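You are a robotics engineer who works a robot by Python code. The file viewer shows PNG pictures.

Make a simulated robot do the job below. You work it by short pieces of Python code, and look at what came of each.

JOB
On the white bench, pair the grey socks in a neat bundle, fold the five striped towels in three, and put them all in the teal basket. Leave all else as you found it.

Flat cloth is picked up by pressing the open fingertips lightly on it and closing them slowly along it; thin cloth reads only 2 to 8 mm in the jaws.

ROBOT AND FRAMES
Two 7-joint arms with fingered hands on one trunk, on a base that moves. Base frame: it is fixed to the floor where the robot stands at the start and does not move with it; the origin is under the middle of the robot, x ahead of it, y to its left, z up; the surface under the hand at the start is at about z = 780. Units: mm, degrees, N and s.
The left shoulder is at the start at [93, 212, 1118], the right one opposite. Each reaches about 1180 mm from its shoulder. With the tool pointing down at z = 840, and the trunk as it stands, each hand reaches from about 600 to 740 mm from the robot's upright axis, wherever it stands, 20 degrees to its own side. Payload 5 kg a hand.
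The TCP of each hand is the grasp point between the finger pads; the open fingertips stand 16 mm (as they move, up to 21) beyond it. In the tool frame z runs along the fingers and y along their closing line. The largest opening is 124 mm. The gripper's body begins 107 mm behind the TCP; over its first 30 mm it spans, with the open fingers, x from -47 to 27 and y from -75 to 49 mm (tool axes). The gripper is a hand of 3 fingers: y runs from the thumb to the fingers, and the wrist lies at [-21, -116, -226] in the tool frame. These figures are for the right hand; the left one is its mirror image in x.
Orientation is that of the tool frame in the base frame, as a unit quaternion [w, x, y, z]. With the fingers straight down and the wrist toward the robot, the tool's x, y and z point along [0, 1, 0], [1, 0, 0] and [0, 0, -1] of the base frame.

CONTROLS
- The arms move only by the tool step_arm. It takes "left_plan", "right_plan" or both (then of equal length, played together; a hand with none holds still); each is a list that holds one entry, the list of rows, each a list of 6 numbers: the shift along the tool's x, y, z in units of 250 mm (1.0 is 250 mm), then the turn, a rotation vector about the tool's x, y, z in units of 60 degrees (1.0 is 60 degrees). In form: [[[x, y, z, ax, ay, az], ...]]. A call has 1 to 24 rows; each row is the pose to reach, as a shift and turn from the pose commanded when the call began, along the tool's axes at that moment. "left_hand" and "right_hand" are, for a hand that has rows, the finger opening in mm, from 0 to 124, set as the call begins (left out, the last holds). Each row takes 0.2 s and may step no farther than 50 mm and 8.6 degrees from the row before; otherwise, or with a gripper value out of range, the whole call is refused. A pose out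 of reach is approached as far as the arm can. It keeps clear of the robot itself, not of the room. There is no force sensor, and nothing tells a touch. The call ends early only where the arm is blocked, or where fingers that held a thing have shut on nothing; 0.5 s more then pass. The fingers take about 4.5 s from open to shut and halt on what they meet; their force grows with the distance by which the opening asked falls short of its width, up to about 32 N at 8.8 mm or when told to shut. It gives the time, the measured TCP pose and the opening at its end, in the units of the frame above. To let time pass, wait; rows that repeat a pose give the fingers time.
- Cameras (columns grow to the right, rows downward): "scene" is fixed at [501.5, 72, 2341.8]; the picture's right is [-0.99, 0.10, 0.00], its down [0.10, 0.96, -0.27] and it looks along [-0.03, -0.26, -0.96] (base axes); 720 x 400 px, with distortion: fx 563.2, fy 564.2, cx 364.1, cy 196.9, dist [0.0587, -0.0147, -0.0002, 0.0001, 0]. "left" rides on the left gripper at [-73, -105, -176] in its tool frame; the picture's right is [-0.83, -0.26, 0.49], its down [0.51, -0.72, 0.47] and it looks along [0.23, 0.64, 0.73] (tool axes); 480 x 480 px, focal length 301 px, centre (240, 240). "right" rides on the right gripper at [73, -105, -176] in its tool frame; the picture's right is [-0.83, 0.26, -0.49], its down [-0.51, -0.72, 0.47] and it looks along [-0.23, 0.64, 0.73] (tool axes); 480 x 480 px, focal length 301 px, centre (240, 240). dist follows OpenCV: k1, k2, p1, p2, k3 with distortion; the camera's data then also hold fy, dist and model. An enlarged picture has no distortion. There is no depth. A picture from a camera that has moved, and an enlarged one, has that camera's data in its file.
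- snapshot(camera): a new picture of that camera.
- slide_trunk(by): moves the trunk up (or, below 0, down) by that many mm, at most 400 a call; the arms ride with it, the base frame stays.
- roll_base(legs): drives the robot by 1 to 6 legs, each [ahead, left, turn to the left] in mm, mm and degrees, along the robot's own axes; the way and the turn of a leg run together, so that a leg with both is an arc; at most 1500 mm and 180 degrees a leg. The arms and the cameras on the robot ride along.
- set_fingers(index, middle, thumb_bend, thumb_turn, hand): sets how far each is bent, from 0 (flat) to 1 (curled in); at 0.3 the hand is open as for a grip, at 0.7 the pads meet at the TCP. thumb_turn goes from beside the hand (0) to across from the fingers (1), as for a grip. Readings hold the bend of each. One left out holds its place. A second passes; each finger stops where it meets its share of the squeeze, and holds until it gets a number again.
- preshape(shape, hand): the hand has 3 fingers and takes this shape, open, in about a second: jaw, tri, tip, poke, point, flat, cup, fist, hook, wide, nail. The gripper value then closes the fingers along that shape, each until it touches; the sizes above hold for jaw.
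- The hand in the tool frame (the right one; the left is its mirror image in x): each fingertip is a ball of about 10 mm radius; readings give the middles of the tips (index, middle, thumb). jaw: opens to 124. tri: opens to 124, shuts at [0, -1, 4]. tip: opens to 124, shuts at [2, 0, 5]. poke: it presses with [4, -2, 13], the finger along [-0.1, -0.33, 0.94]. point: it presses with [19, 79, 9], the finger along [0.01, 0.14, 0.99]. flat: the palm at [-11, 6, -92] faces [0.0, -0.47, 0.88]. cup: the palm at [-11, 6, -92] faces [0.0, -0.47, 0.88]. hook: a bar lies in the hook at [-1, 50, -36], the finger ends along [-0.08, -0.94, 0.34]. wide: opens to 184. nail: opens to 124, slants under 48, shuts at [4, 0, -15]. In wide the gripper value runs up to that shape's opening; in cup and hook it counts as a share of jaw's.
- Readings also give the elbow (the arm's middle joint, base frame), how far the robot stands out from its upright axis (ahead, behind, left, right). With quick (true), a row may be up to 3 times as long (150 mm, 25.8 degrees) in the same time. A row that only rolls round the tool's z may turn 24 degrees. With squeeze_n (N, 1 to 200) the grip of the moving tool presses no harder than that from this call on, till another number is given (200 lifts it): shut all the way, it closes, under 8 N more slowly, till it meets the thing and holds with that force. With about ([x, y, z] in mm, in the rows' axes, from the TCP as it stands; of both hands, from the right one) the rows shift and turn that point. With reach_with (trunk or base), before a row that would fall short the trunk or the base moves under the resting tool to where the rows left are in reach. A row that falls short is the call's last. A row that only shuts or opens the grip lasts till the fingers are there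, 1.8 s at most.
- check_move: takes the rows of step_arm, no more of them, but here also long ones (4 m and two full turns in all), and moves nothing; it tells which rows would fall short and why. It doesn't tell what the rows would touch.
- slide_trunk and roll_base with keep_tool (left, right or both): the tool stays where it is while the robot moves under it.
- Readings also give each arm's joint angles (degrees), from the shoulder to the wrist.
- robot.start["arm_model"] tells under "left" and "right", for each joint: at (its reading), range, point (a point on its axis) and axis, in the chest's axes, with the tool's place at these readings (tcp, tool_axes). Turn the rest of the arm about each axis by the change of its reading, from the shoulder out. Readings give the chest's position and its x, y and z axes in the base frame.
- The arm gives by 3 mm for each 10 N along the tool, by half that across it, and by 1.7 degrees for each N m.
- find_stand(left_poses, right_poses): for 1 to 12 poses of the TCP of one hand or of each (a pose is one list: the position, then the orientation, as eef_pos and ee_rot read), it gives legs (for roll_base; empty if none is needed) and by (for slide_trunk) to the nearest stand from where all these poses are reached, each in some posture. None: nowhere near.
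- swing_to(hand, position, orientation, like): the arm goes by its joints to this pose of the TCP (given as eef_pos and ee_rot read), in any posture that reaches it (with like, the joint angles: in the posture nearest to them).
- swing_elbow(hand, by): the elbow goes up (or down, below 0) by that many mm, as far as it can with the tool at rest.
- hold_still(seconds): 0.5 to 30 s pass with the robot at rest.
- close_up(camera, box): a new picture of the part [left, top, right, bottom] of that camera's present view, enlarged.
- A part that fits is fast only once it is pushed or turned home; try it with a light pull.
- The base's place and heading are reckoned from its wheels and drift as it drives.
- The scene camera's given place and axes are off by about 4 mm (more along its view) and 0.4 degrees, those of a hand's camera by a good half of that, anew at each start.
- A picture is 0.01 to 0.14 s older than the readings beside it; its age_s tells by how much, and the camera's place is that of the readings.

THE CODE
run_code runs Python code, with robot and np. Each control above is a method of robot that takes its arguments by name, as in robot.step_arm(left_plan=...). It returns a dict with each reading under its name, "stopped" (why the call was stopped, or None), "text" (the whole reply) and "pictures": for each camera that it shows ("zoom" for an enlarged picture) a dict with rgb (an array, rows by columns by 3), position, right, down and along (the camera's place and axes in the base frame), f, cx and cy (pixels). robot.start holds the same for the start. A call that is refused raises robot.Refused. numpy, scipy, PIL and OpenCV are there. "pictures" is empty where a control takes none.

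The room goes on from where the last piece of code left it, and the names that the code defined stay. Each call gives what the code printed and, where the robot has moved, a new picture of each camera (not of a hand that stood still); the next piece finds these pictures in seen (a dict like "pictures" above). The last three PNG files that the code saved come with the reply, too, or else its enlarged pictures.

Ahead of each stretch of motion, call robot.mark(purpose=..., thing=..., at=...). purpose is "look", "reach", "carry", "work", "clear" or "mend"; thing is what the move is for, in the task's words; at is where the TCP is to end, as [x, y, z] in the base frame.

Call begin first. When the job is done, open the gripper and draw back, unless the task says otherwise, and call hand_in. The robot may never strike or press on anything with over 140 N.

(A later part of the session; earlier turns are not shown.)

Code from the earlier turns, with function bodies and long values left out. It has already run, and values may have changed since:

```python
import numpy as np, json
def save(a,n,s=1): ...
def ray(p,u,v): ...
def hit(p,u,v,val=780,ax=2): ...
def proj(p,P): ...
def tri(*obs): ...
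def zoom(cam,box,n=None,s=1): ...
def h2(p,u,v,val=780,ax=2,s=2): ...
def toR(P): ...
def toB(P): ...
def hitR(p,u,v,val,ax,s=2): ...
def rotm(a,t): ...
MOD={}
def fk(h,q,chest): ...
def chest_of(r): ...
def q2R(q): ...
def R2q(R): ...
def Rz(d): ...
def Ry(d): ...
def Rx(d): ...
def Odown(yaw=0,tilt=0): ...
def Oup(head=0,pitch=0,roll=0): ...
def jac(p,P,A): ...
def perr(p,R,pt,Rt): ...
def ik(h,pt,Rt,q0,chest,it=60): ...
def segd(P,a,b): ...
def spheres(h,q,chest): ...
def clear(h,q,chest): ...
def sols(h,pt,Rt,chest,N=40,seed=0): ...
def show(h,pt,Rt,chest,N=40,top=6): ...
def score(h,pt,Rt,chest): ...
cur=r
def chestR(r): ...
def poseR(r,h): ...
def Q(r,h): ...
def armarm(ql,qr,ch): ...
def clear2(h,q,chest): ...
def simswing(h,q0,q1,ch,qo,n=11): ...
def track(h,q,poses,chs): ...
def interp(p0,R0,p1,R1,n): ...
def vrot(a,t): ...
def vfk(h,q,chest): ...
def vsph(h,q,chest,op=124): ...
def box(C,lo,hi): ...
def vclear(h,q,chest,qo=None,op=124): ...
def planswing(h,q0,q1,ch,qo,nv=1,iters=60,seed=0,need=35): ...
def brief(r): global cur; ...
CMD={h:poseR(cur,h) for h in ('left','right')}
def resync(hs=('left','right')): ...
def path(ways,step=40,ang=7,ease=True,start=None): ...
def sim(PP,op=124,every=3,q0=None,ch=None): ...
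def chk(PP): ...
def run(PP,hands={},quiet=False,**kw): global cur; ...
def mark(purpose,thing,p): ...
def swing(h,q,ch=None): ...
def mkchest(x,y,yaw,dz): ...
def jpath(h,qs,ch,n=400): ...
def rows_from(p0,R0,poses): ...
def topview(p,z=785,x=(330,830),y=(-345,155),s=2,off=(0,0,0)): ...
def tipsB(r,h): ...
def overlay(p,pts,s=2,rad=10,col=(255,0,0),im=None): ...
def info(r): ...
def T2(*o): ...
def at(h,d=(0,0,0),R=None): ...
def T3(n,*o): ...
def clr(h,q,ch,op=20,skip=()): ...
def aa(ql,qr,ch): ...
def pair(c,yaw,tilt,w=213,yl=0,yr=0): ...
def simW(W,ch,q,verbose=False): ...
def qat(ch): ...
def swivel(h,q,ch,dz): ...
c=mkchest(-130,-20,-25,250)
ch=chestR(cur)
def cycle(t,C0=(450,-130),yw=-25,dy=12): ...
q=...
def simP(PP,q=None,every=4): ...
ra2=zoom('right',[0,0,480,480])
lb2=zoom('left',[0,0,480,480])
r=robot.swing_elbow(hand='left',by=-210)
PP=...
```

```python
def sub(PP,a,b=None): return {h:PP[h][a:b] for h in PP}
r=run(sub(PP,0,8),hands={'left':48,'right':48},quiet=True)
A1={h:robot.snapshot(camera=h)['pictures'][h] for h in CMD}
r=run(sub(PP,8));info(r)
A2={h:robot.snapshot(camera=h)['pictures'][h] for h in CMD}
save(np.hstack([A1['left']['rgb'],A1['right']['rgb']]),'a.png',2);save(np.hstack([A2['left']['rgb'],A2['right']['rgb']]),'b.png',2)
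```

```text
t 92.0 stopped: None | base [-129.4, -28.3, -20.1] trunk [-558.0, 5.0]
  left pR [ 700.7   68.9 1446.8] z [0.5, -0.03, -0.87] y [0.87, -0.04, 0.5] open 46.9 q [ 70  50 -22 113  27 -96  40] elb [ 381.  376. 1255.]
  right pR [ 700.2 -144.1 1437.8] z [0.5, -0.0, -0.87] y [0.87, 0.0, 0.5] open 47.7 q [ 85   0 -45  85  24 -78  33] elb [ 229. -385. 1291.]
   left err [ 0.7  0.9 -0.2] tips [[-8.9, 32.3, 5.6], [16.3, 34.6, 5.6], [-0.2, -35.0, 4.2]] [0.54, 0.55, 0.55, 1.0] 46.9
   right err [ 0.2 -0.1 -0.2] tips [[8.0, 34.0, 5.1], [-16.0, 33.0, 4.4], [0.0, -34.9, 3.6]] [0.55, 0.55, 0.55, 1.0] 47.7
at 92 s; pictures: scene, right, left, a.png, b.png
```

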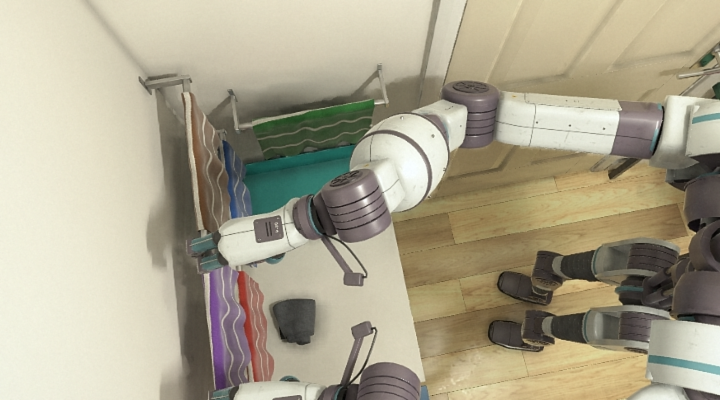

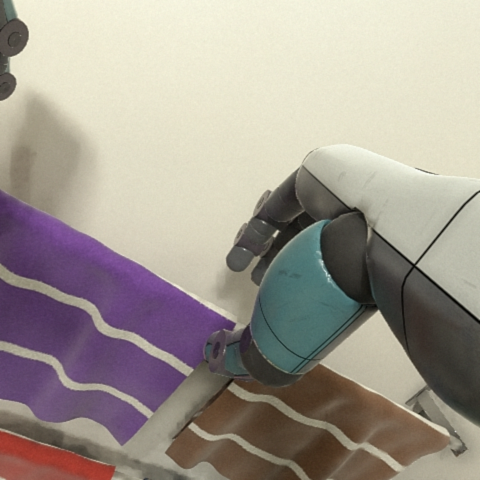

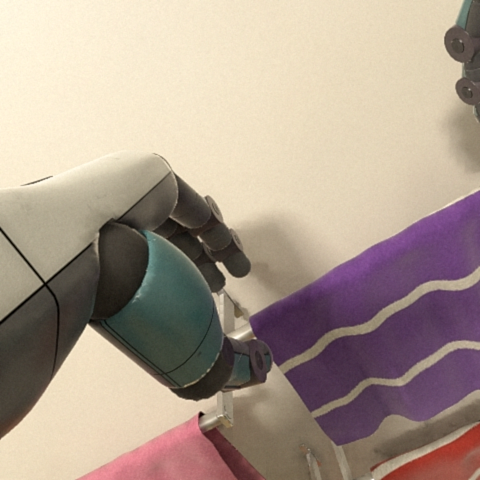

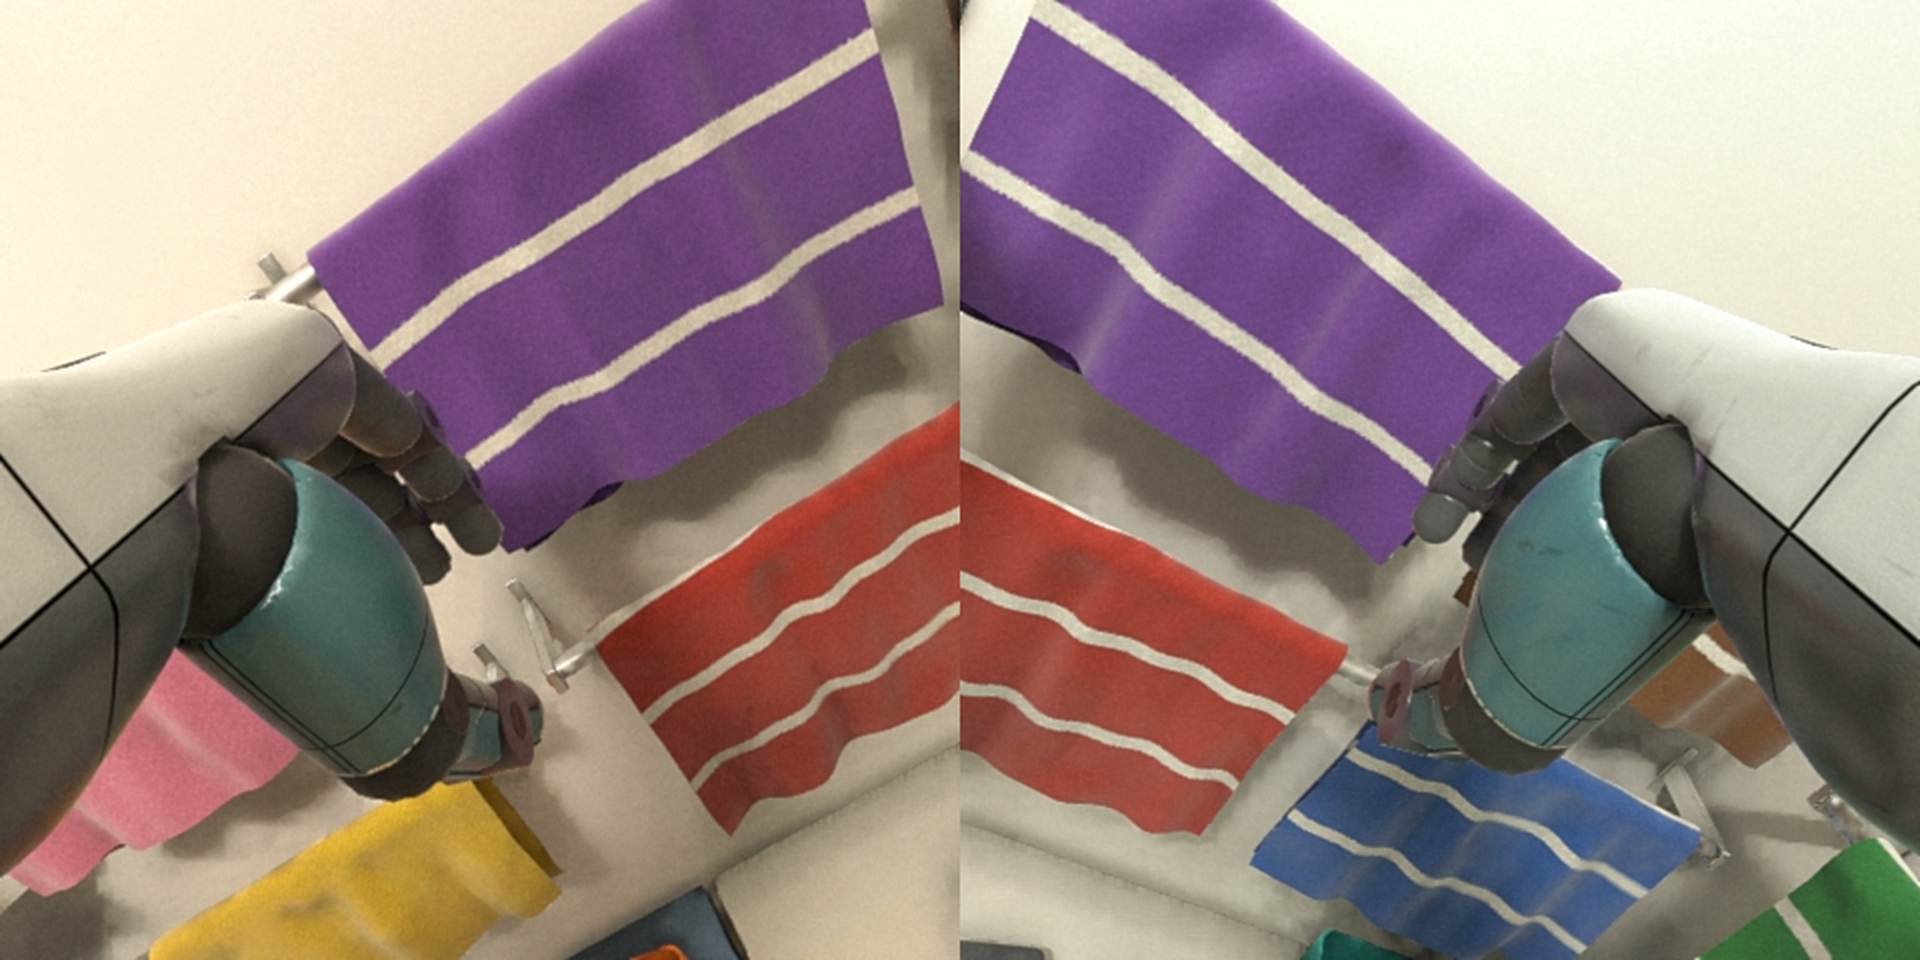

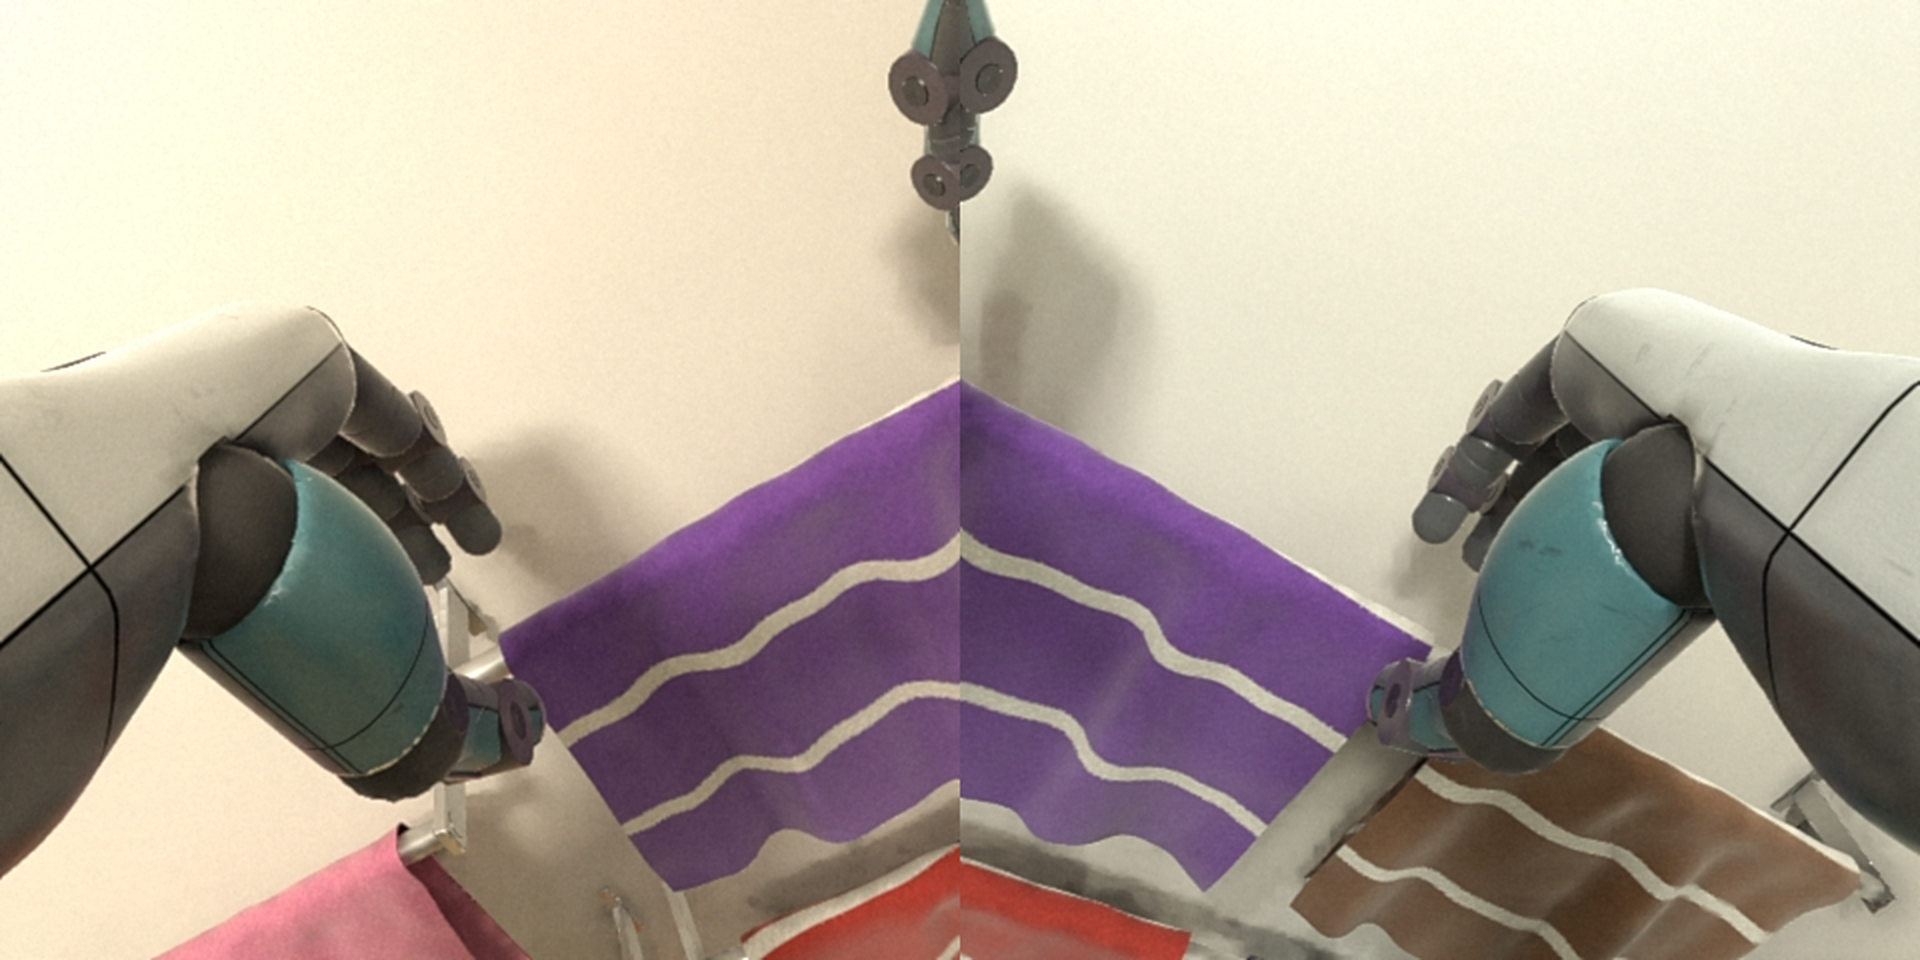

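```python
def fix(p,h):
    p=dict(p)
    if h=='right': p['position']=p['position']+2.0*p['right']+3.5*p['down']
    return p
def cam(h,box=None):
    return fix(robot.close_up(camera=h,box=box)['pictures']['zoom'] if box else robot.snapshot(camera=h)['pictures'][h],h)
for A in (A1,A2): A['right']=fix(A['right'],'right')
L_=(A1['left'],A2['left']);R_=(A1['right'],A2['right'])
T3('L top',(L_[0],308,250),(L_[1],500,634));T3('L rail',(L_[0],312,277),(L_[1],503,661));T3('L s2',(L_[0],378,360),(L_[1],566,739));T3('L s1',(L_[0],474,461),(L_[1],629,829));T3('L hem',(L_[0],507,548),(L_[1],675,891))
T3('R top',(R_[0],662,283),(R_[1],474,650));T3('R s2',(R_[0],550,372),(R_[1],377,742));T3('R s1',(R_[0],468,478),(R_[1],302,830));T3('R hem',(R_[0],421,564),(R_[1],247,891))
T3('red topL',(L_[0],592,632),(lb2,307,189));T3('red topR',(R_[0],386,648),(fix(ra2,'right'),616,264))
def axisfit(obs,r=12,ax=1):
    # obs: (pic,u,v) on the upper silhouette; cylinder along room axis ax
    k=[i for i in range(3) if i!=ax];A=[];b=[]
    for p,u,v in obs:
        o,d=ray(p,u/2,v/2);o=toR(o)[k];d=toR(d)[k];d/=np.linalg.norm(d);n=np.array([-d[1],d[0]]);n*=np.sign(n[1]);A.append(n);b.append(n@o-r)
    return np.linalg.lstsq(np.array(A),np.array(b),rcond=None)[0]
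print(axisfit([(L_[0],350,218),(L_[1],540,613)]),axisfit([(R_[0],620,255),(R_[1],430,618)]))
a=cam('left',[150,200,350,400]);b=cam('right',[130,200,330,400])
save(np.hstack([overlay(a,tipsB(cur,'left')),overlay(b,tipsB(cur,'right'))]),'a.png')
```

```text
L top          [ 738.5   81.  1407.9] [0.3, 0.3]
L rail         [ 734.8   86.3 1397.6] [0.3, 0.3]
L s2           [ 726.5   83.3 1351.6] [0.1, 0.1]
L s1           [ 724.3   80.3 1286.5] [6.2, 6.2]
L hem          [ 725.6   88.1 1233.5] [0.6, 0.6]
R top          [ 738.2 -173.6 1393. ] [0.2, 0.2]
R s2           [ 730.5 -157.1 1330.2] [4.3, 4.3]
R s1           [ 728.6 -154.3 1262.3] [4.6, 4.6]
R hem          [ 728.9 -156.5 1205.4] [0.1, 0.1]
red topL       [ 743.    81.4 1145.7] [1.8, 1.8]
red topR       [ 750.1 -177.5 1132. ] [2.2, 2.2]
[ 734.6 1395.4] [ 742.3 1379.9]
at 92 s; pictures: a.png
```

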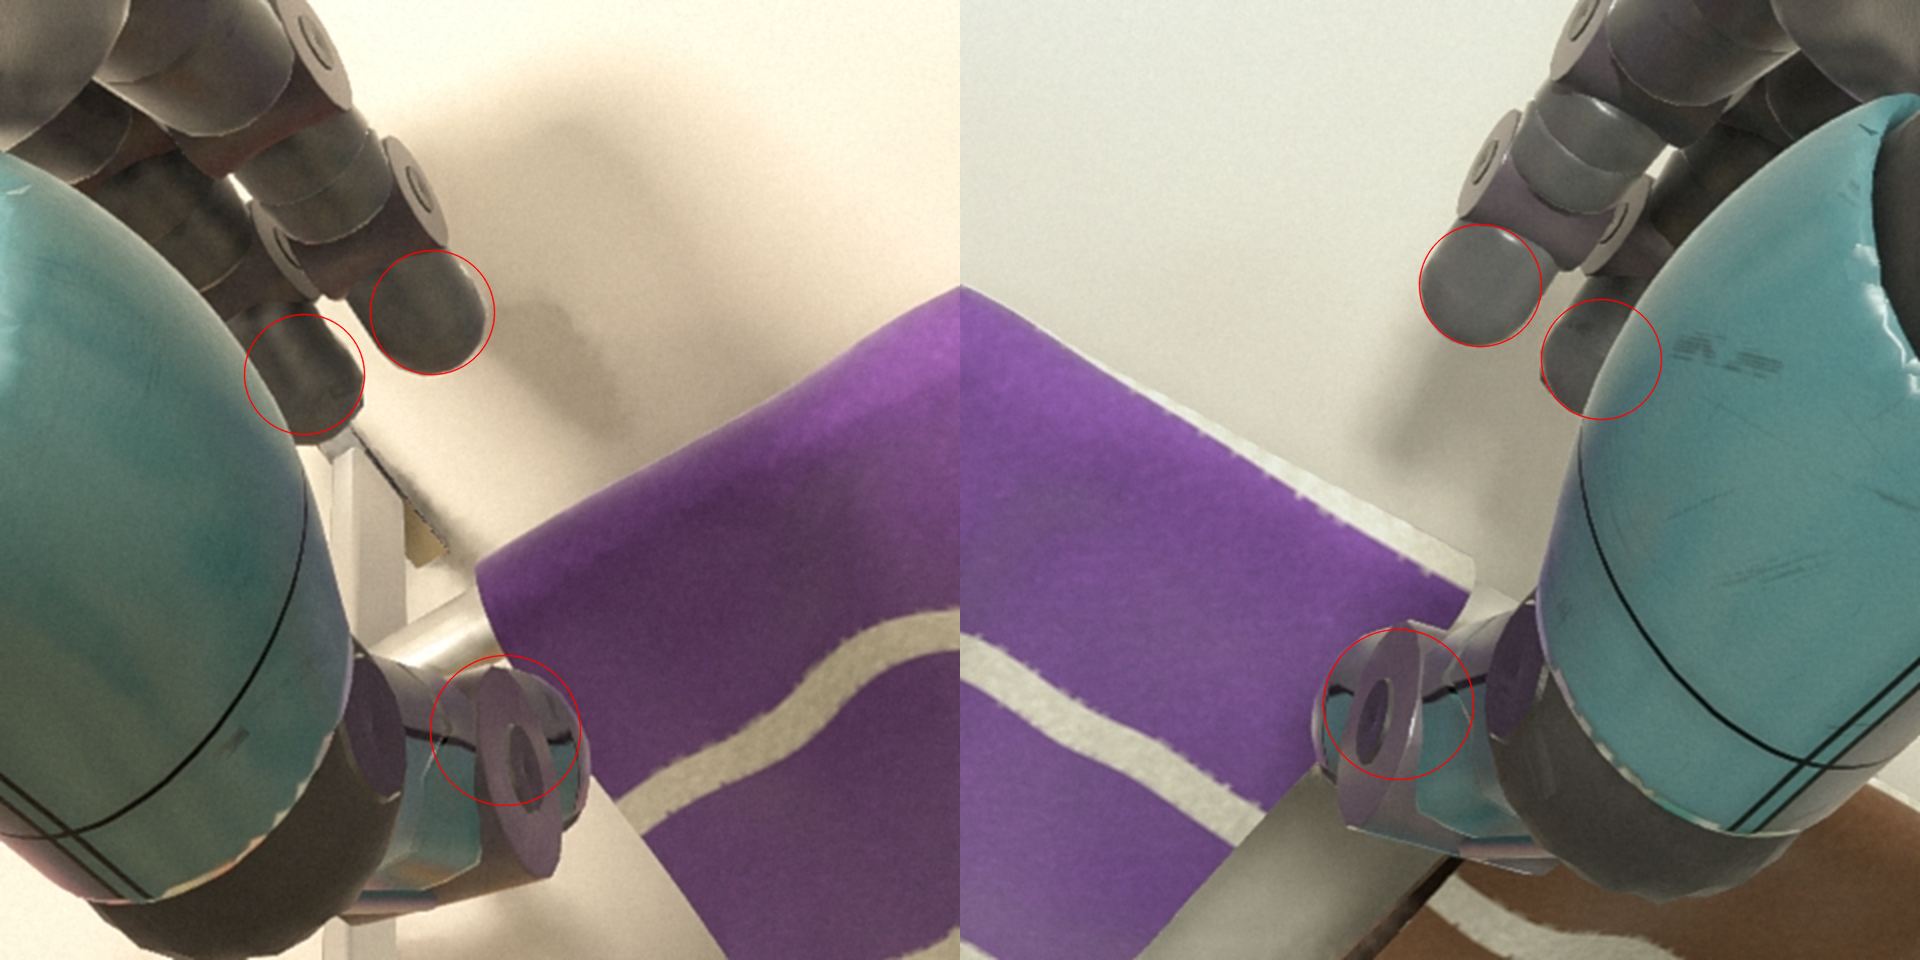

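```python
RL=Odown(-2,30);RR=Odown(0,30);zt=RR[:,2]
railL=np.array([735,61,1396.]);railR=np.array([741,-148,1381.])
mark('reach','purple towel',railR)
PP=path({'left':[(railL-zt*35,RL),(railL-zt*3,RL)],'right':[(railR-zt*35,RR),(railR-zt*3,RR)]},step=16)
r=run(PP,quiet=True);info(r)
def two(box=(140,190,360,410),n='a.png',s=2):
    a=cam('left',list(box));b=cam('right',[480-box[2],box[1],480-box[0],box[3]]);save(np.hstack([a['rgb'],b['rgb']]),n,s);return a,b
two()
hold=lambda n,hs=('left','right'):{h:[CMD[h]]*n for h in hs}
r=run(hold(6),hands={'left':0,'right':0},squeeze_n=8,quiet=True);info(r)
two(n='b.png');
```

```text
left err [ 0.1  0.4 -0.2] tips [[-8.9, 32.3, 5.6], [16.3, 34.6, 5.6], [-0.2, -35.0, 4.2]] [0.54, 0.55, 0.55, 1.0] 46.9
   right err [-0.2 -0.2 -0.1] tips [[8.0, 34.0, 5.1], [-16.0, 33.0, 4.4], [0.0, -34.9, 3.6]] [0.55, 0.55, 0.55, 1.0] 47.7
   left err [1.2 0.5 0.2] tips [[-8.2, 21.6, 6.4], [15.8, 22.2, 5.8], [0.1, -11.7, 3.9]] [0.61, 0.61, 0.71, 1.0] 9.9
   right err [ 1.4  0.1 -1. ] tips [[8.3, 21.8, 5.9], [-16.2, 23.0, 4.9], [-0.1, -10.0, 4.0]] [0.62, 0.61, 0.72, 1.0] 10.3
at 98 s; pictures: scene, right, left, a.png, b.png
```

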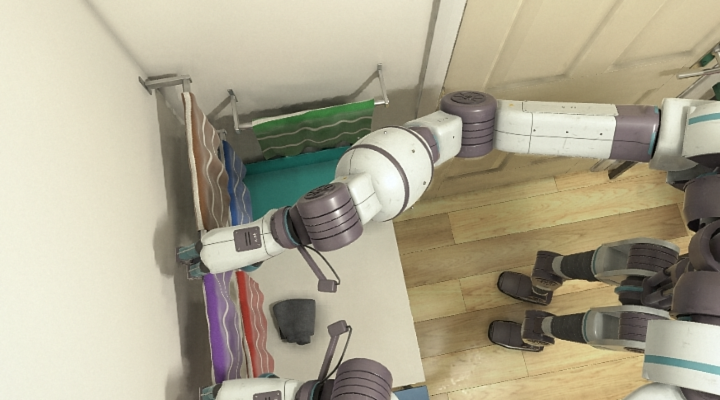

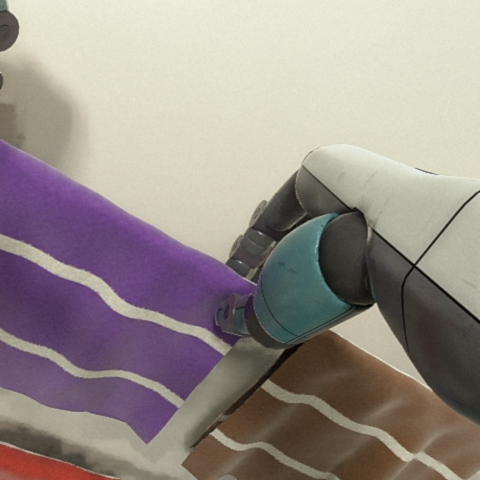

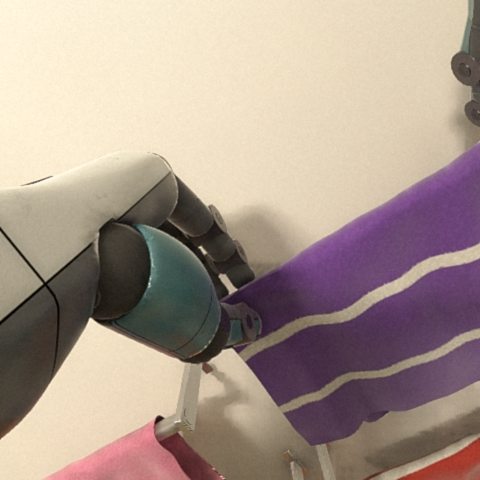

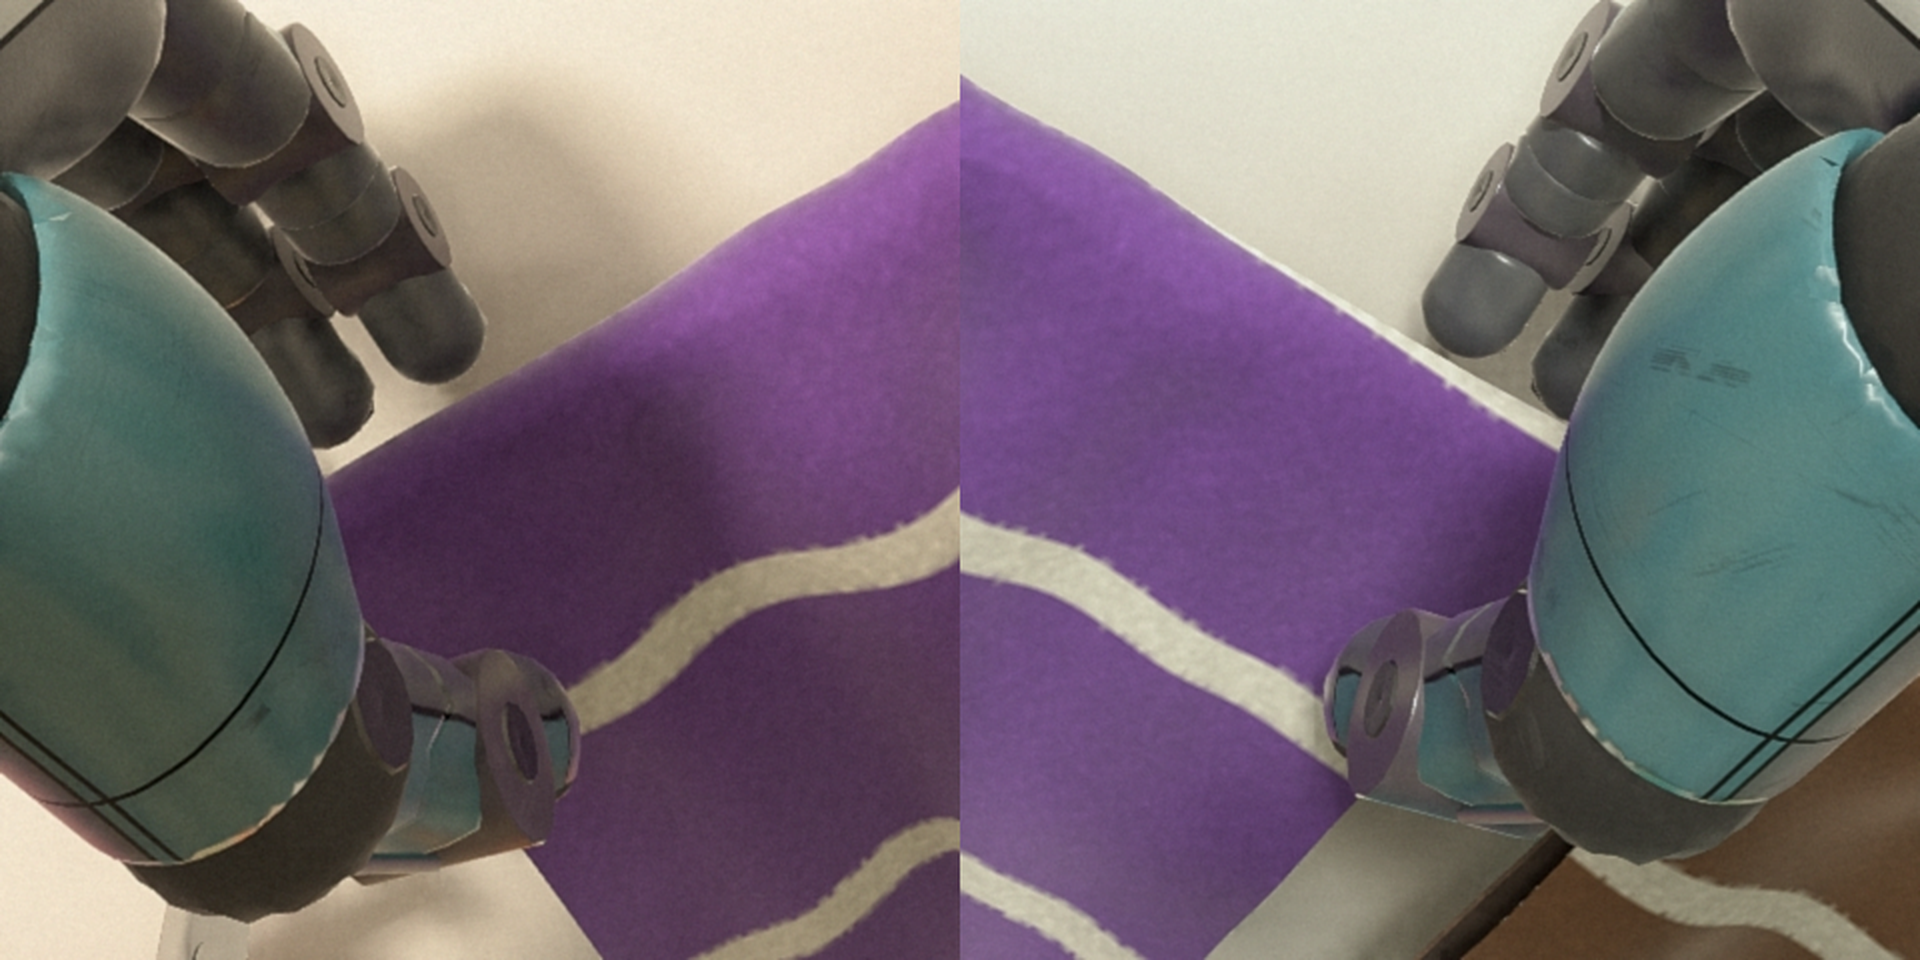

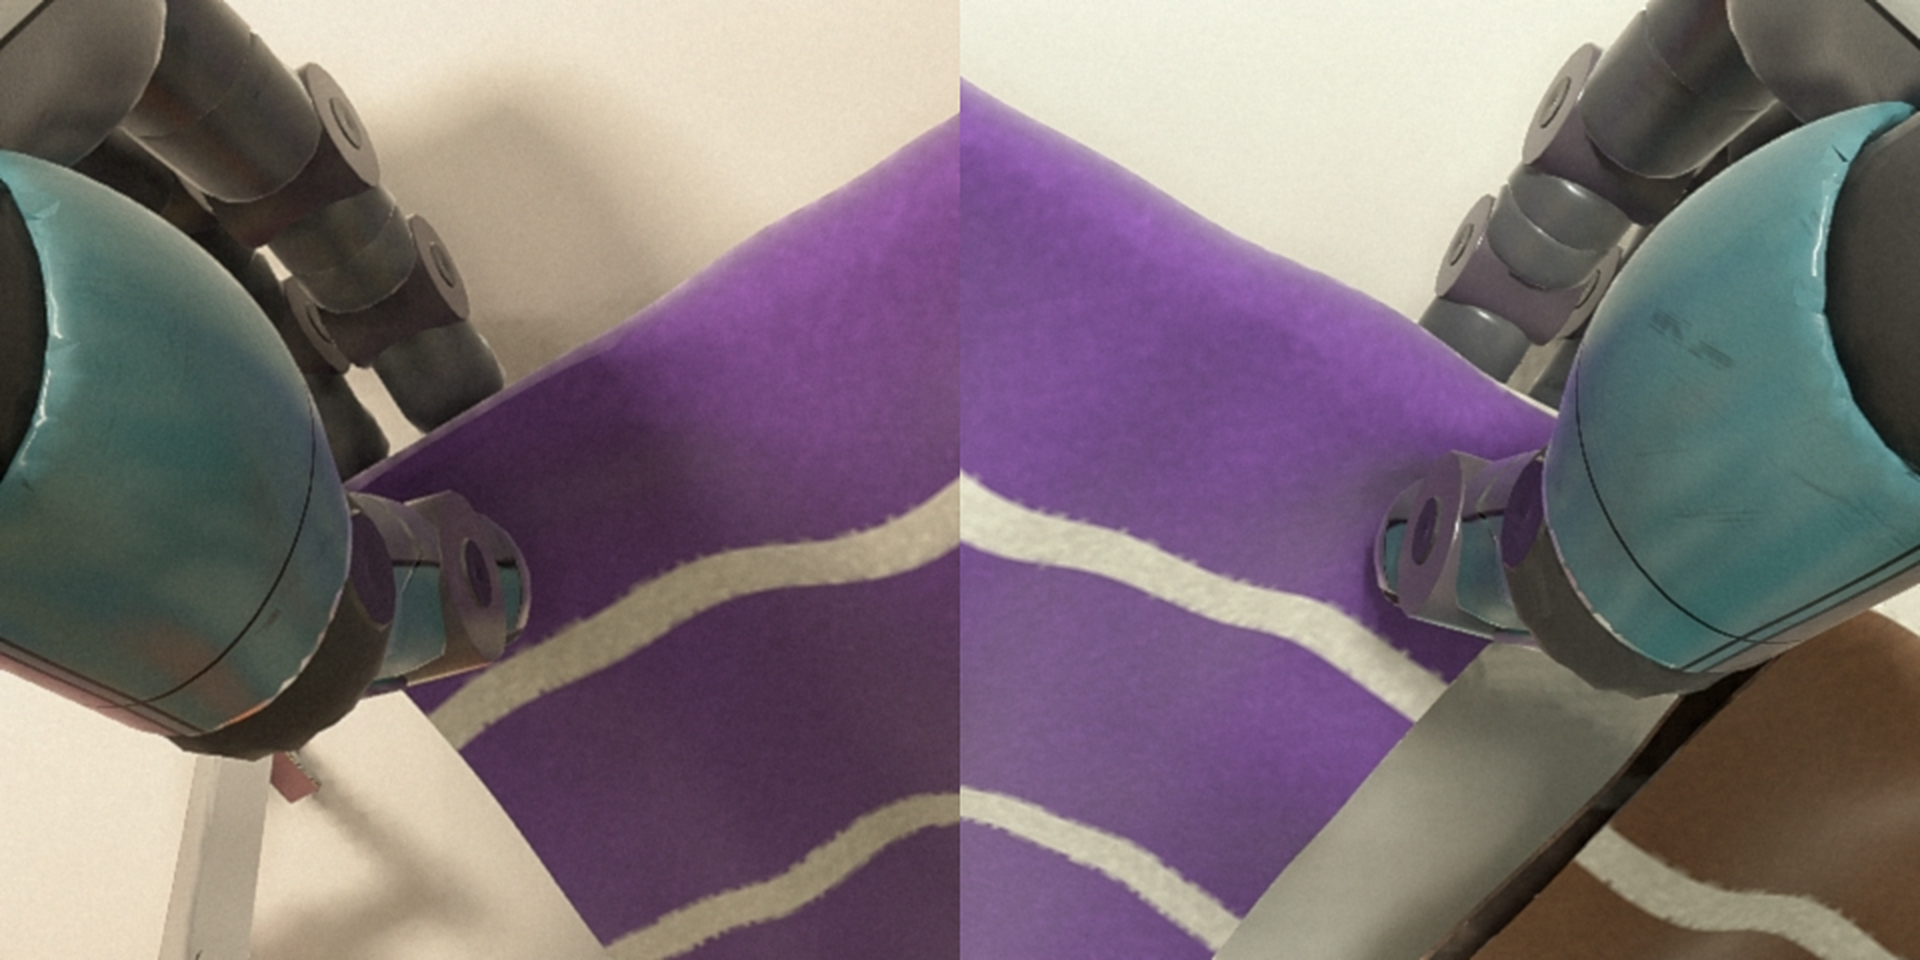

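```python
yt=RR[:,1]
P0={h:CMD[h] for h in CMD}
PP={h:[(P0[h][0]+yt*min(k,2)*2.5-zt*max(0,k-1)*3,P0[h][1]) for k in range(1,10)] for h in CMD}
r=run(PP,hands={'left':0,'right':0},quiet=True);info(r)
two();
```

```text
left err [ 0.6  0.3 -0.9] tips [[-8.3, 15.3, 3.5], [16.3, 15.9, 4.0], [0.3, -5.0, 2.4]] [0.68, 0.67, 0.71, 1.0] 8.6
   right err [-0.2 -0.4 -0.5] tips [[8.7, 14.2, 4.6], [-15.1, 17.3, 3.9], [0.2, -5.1, 2.9]] [0.67, 0.65, 0.7, 1.0] 3.7
at 103 s; pictures: scene, right, left, a.png
```

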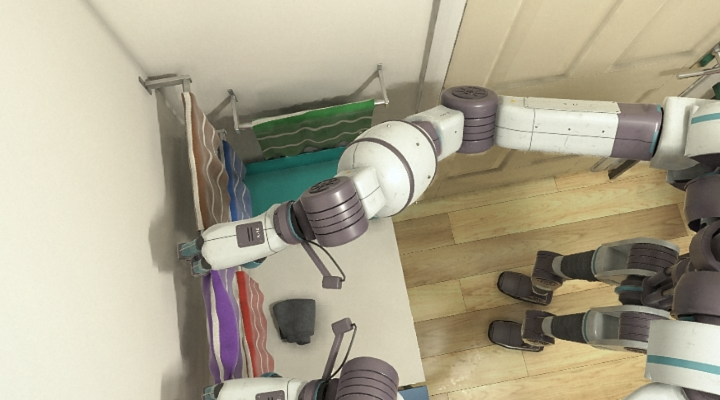

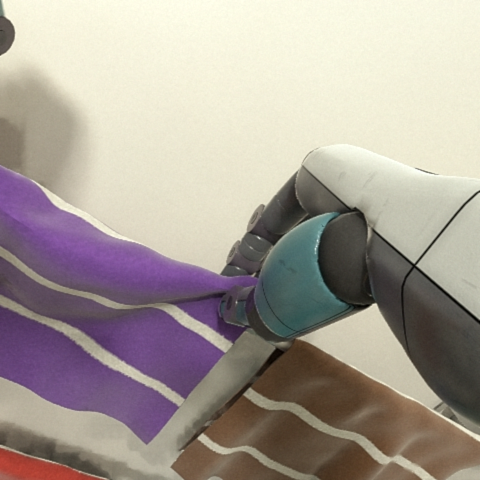

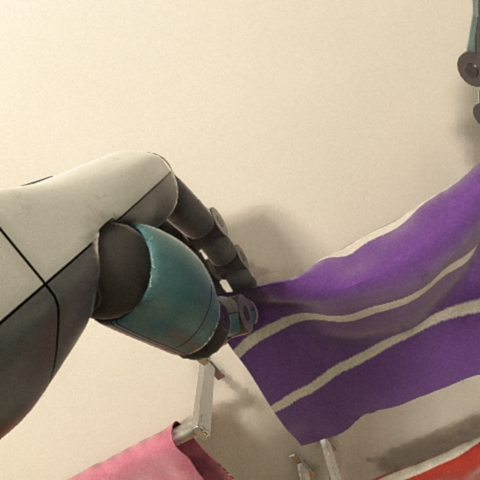

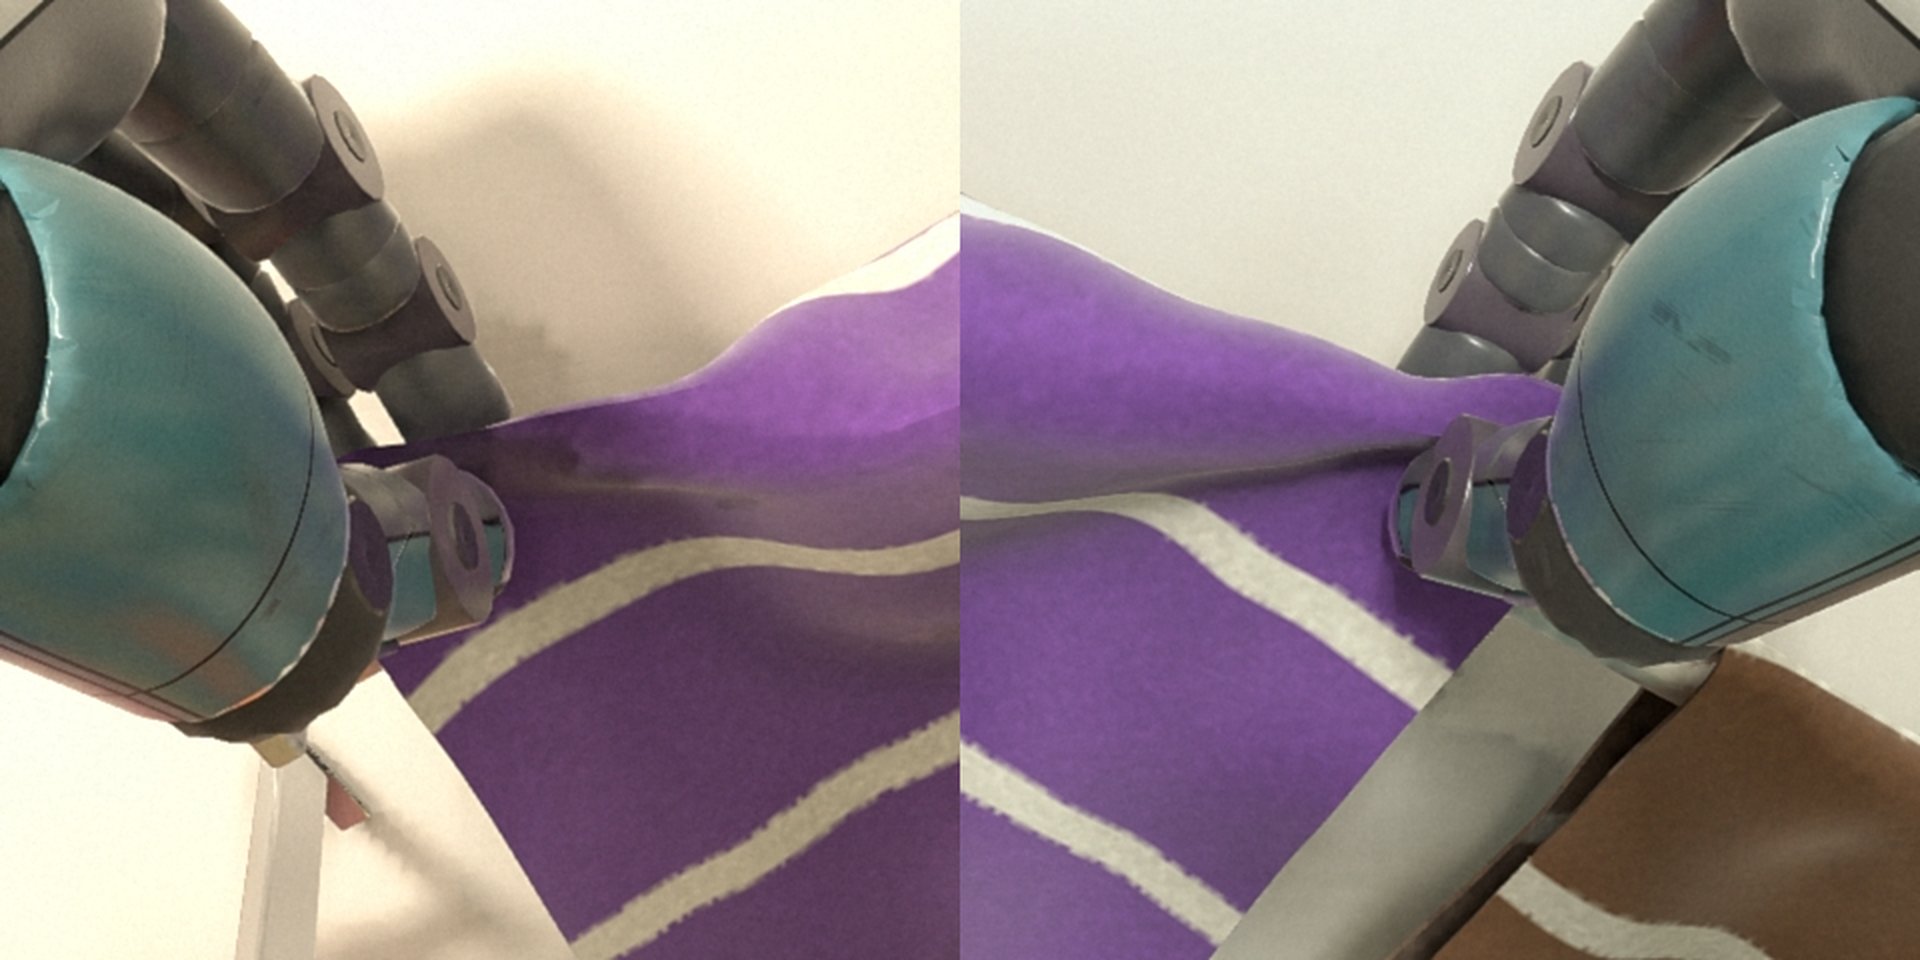

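```python
mark('work','purple towel',railR+[-60,0,22])
PP=path({'left':[(railL+[-56,0,24],RL)],'right':[(railR+[-53,0,24],RR)]},step=14)
r=run(PP,hands={'left':0,'right':0},squeeze_n=25,quiet=True);info(r)
two((60,120,440,480));c=zoom('scene',[160,225,340,400],'c.png',2)
```

```text
left err [ 0.6  1.3 -0.1] tips [[-8.9, 14.8, 3.8], [14.5, 13.1, 2.8], [-0.8, -3.0, 1.7]] [0.67, 0.69, 0.71, 1.0] 6.4
   right err [-0.1 -0.1 -0.3] tips [[8.7, 13.7, 5.4], [-14.1, 15.1, 2.7], [-1.7, -1.9, 1.1]] [0.68, 0.68, 0.7, 1.0] 2.4
at 106 s; pictures: scene, right, left, a.png, c.png
```

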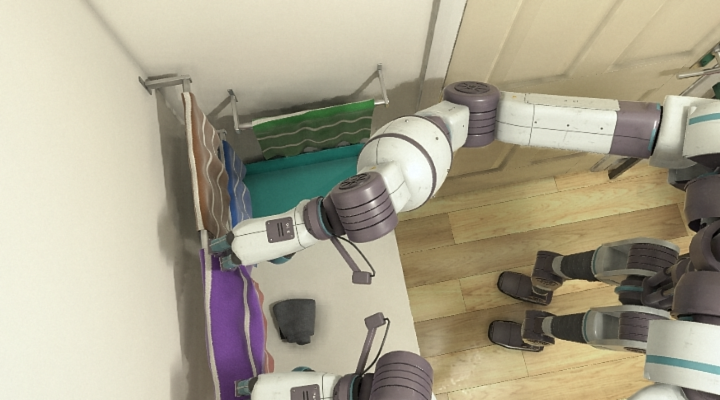

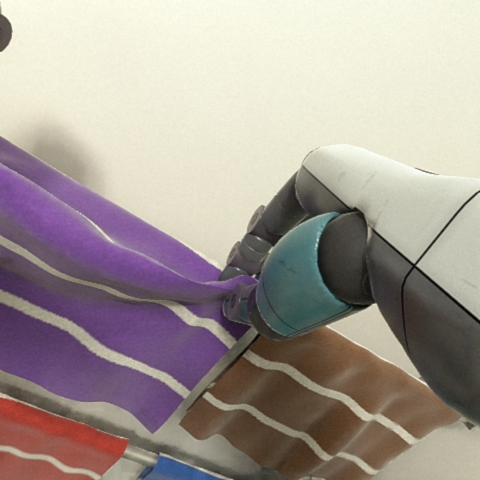

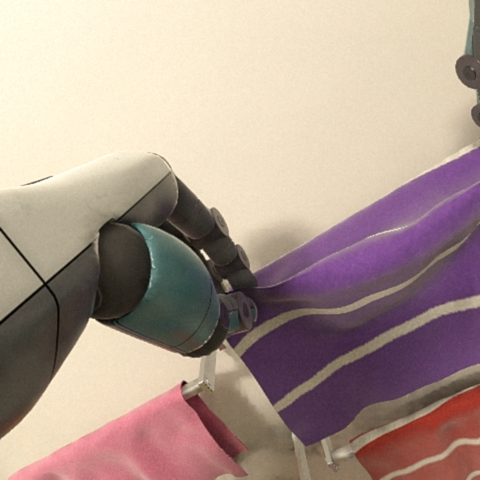

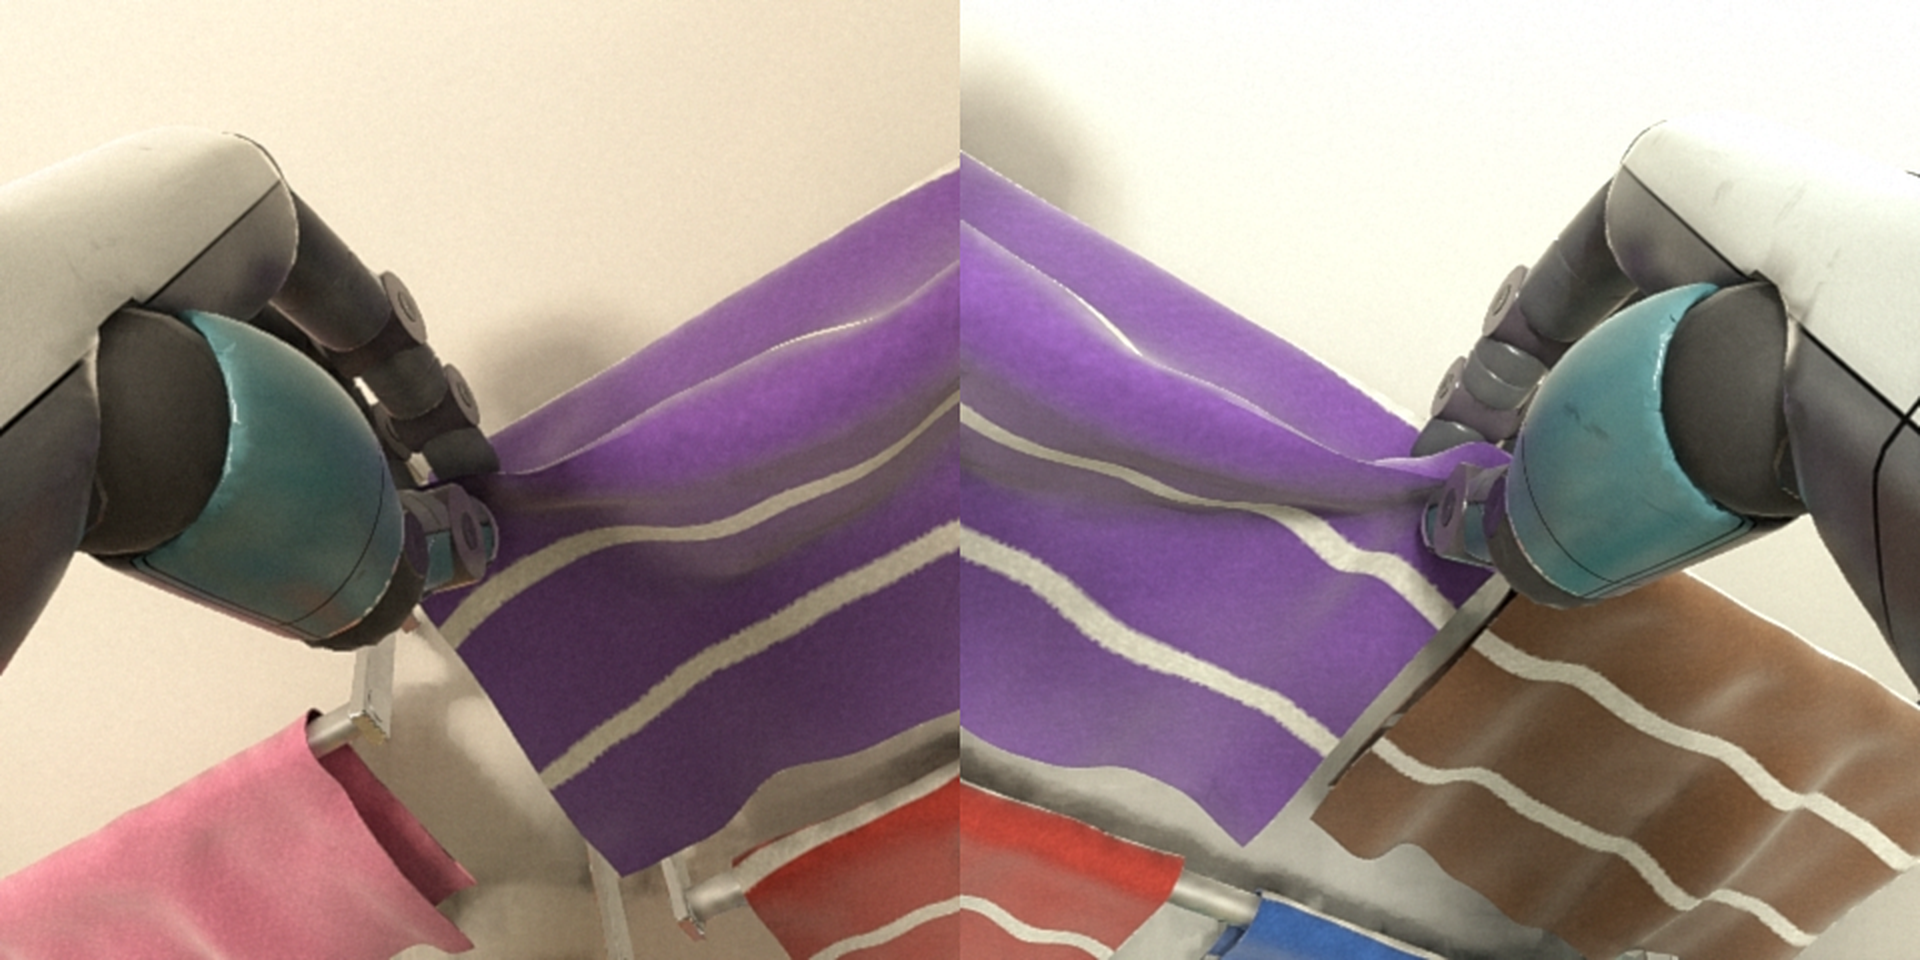

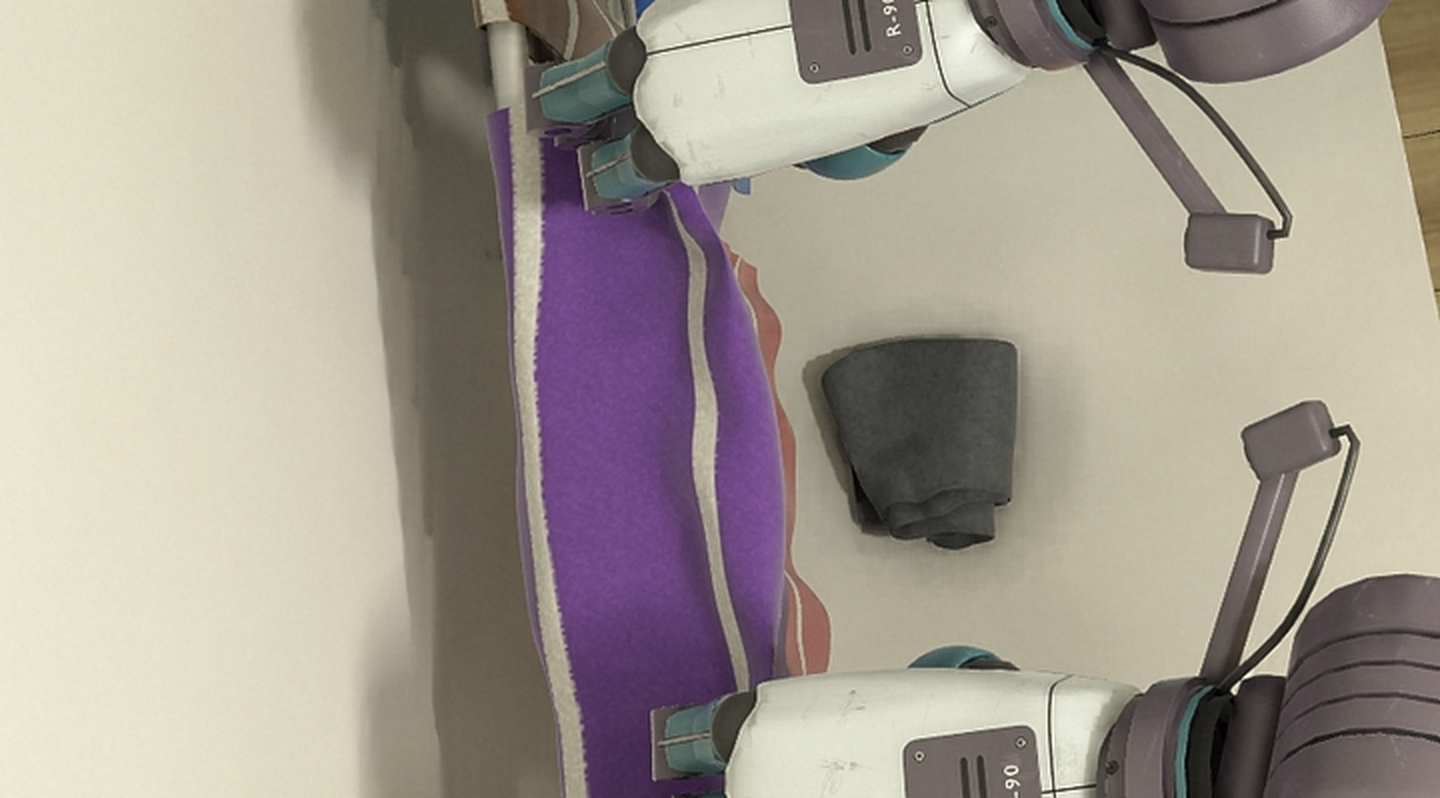

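```python
rail={'left':railL+yt*5.5,'right':railR+yt*5.5};RT={'left':RL,'right':RR}
P0=dict(CMD)
PP={h:[(P0[h][0]+[dx,0,dz],RT[h]) for dx,dz in ((-1,-8),(0,-18),(2,-26))] for h in CMD}
r=run(PP,quiet=True)
P0=dict(CMD)
PP={h:[(P0[h][0]+[dx,0,dz],RT[h]) for dx,dz in ((0,0),(0,0),(-3,0),(-7,4),(-9,12),(-7,24),(0,36))]+[(rail[h]-zt*52,RT[h]),(rail[h]-zt*42,RT[h])] for h in CMD}
mark('reach','purple towel',rail['right'])
r=run(PP,hands={'left':48,'right':48},squeeze_n=8,quiet=True);info(r)
B1=two((0,100,480,480));c=zoom('scene',[160,225,340,400],'c.png',2)
```

```text
left err [ 1.5  1.4 -0.8] tips [[-7.5, 33.6, 5.7], [14.8, 34.1, 5.6], [0.1, -35.0, 4.5]] [0.55, 0.55, 0.55, 1.0] 48.0
   right err [ 1.1 -0.2 -0.6] tips [[9.2, 33.7, 4.9], [-15.6, 34.2, 5.4], [0.7, -34.8, 3.9]] [0.55, 0.55, 0.56, 1.0] 46.2
at 111 s; pictures: scene, right, left, a.png, c.png
```

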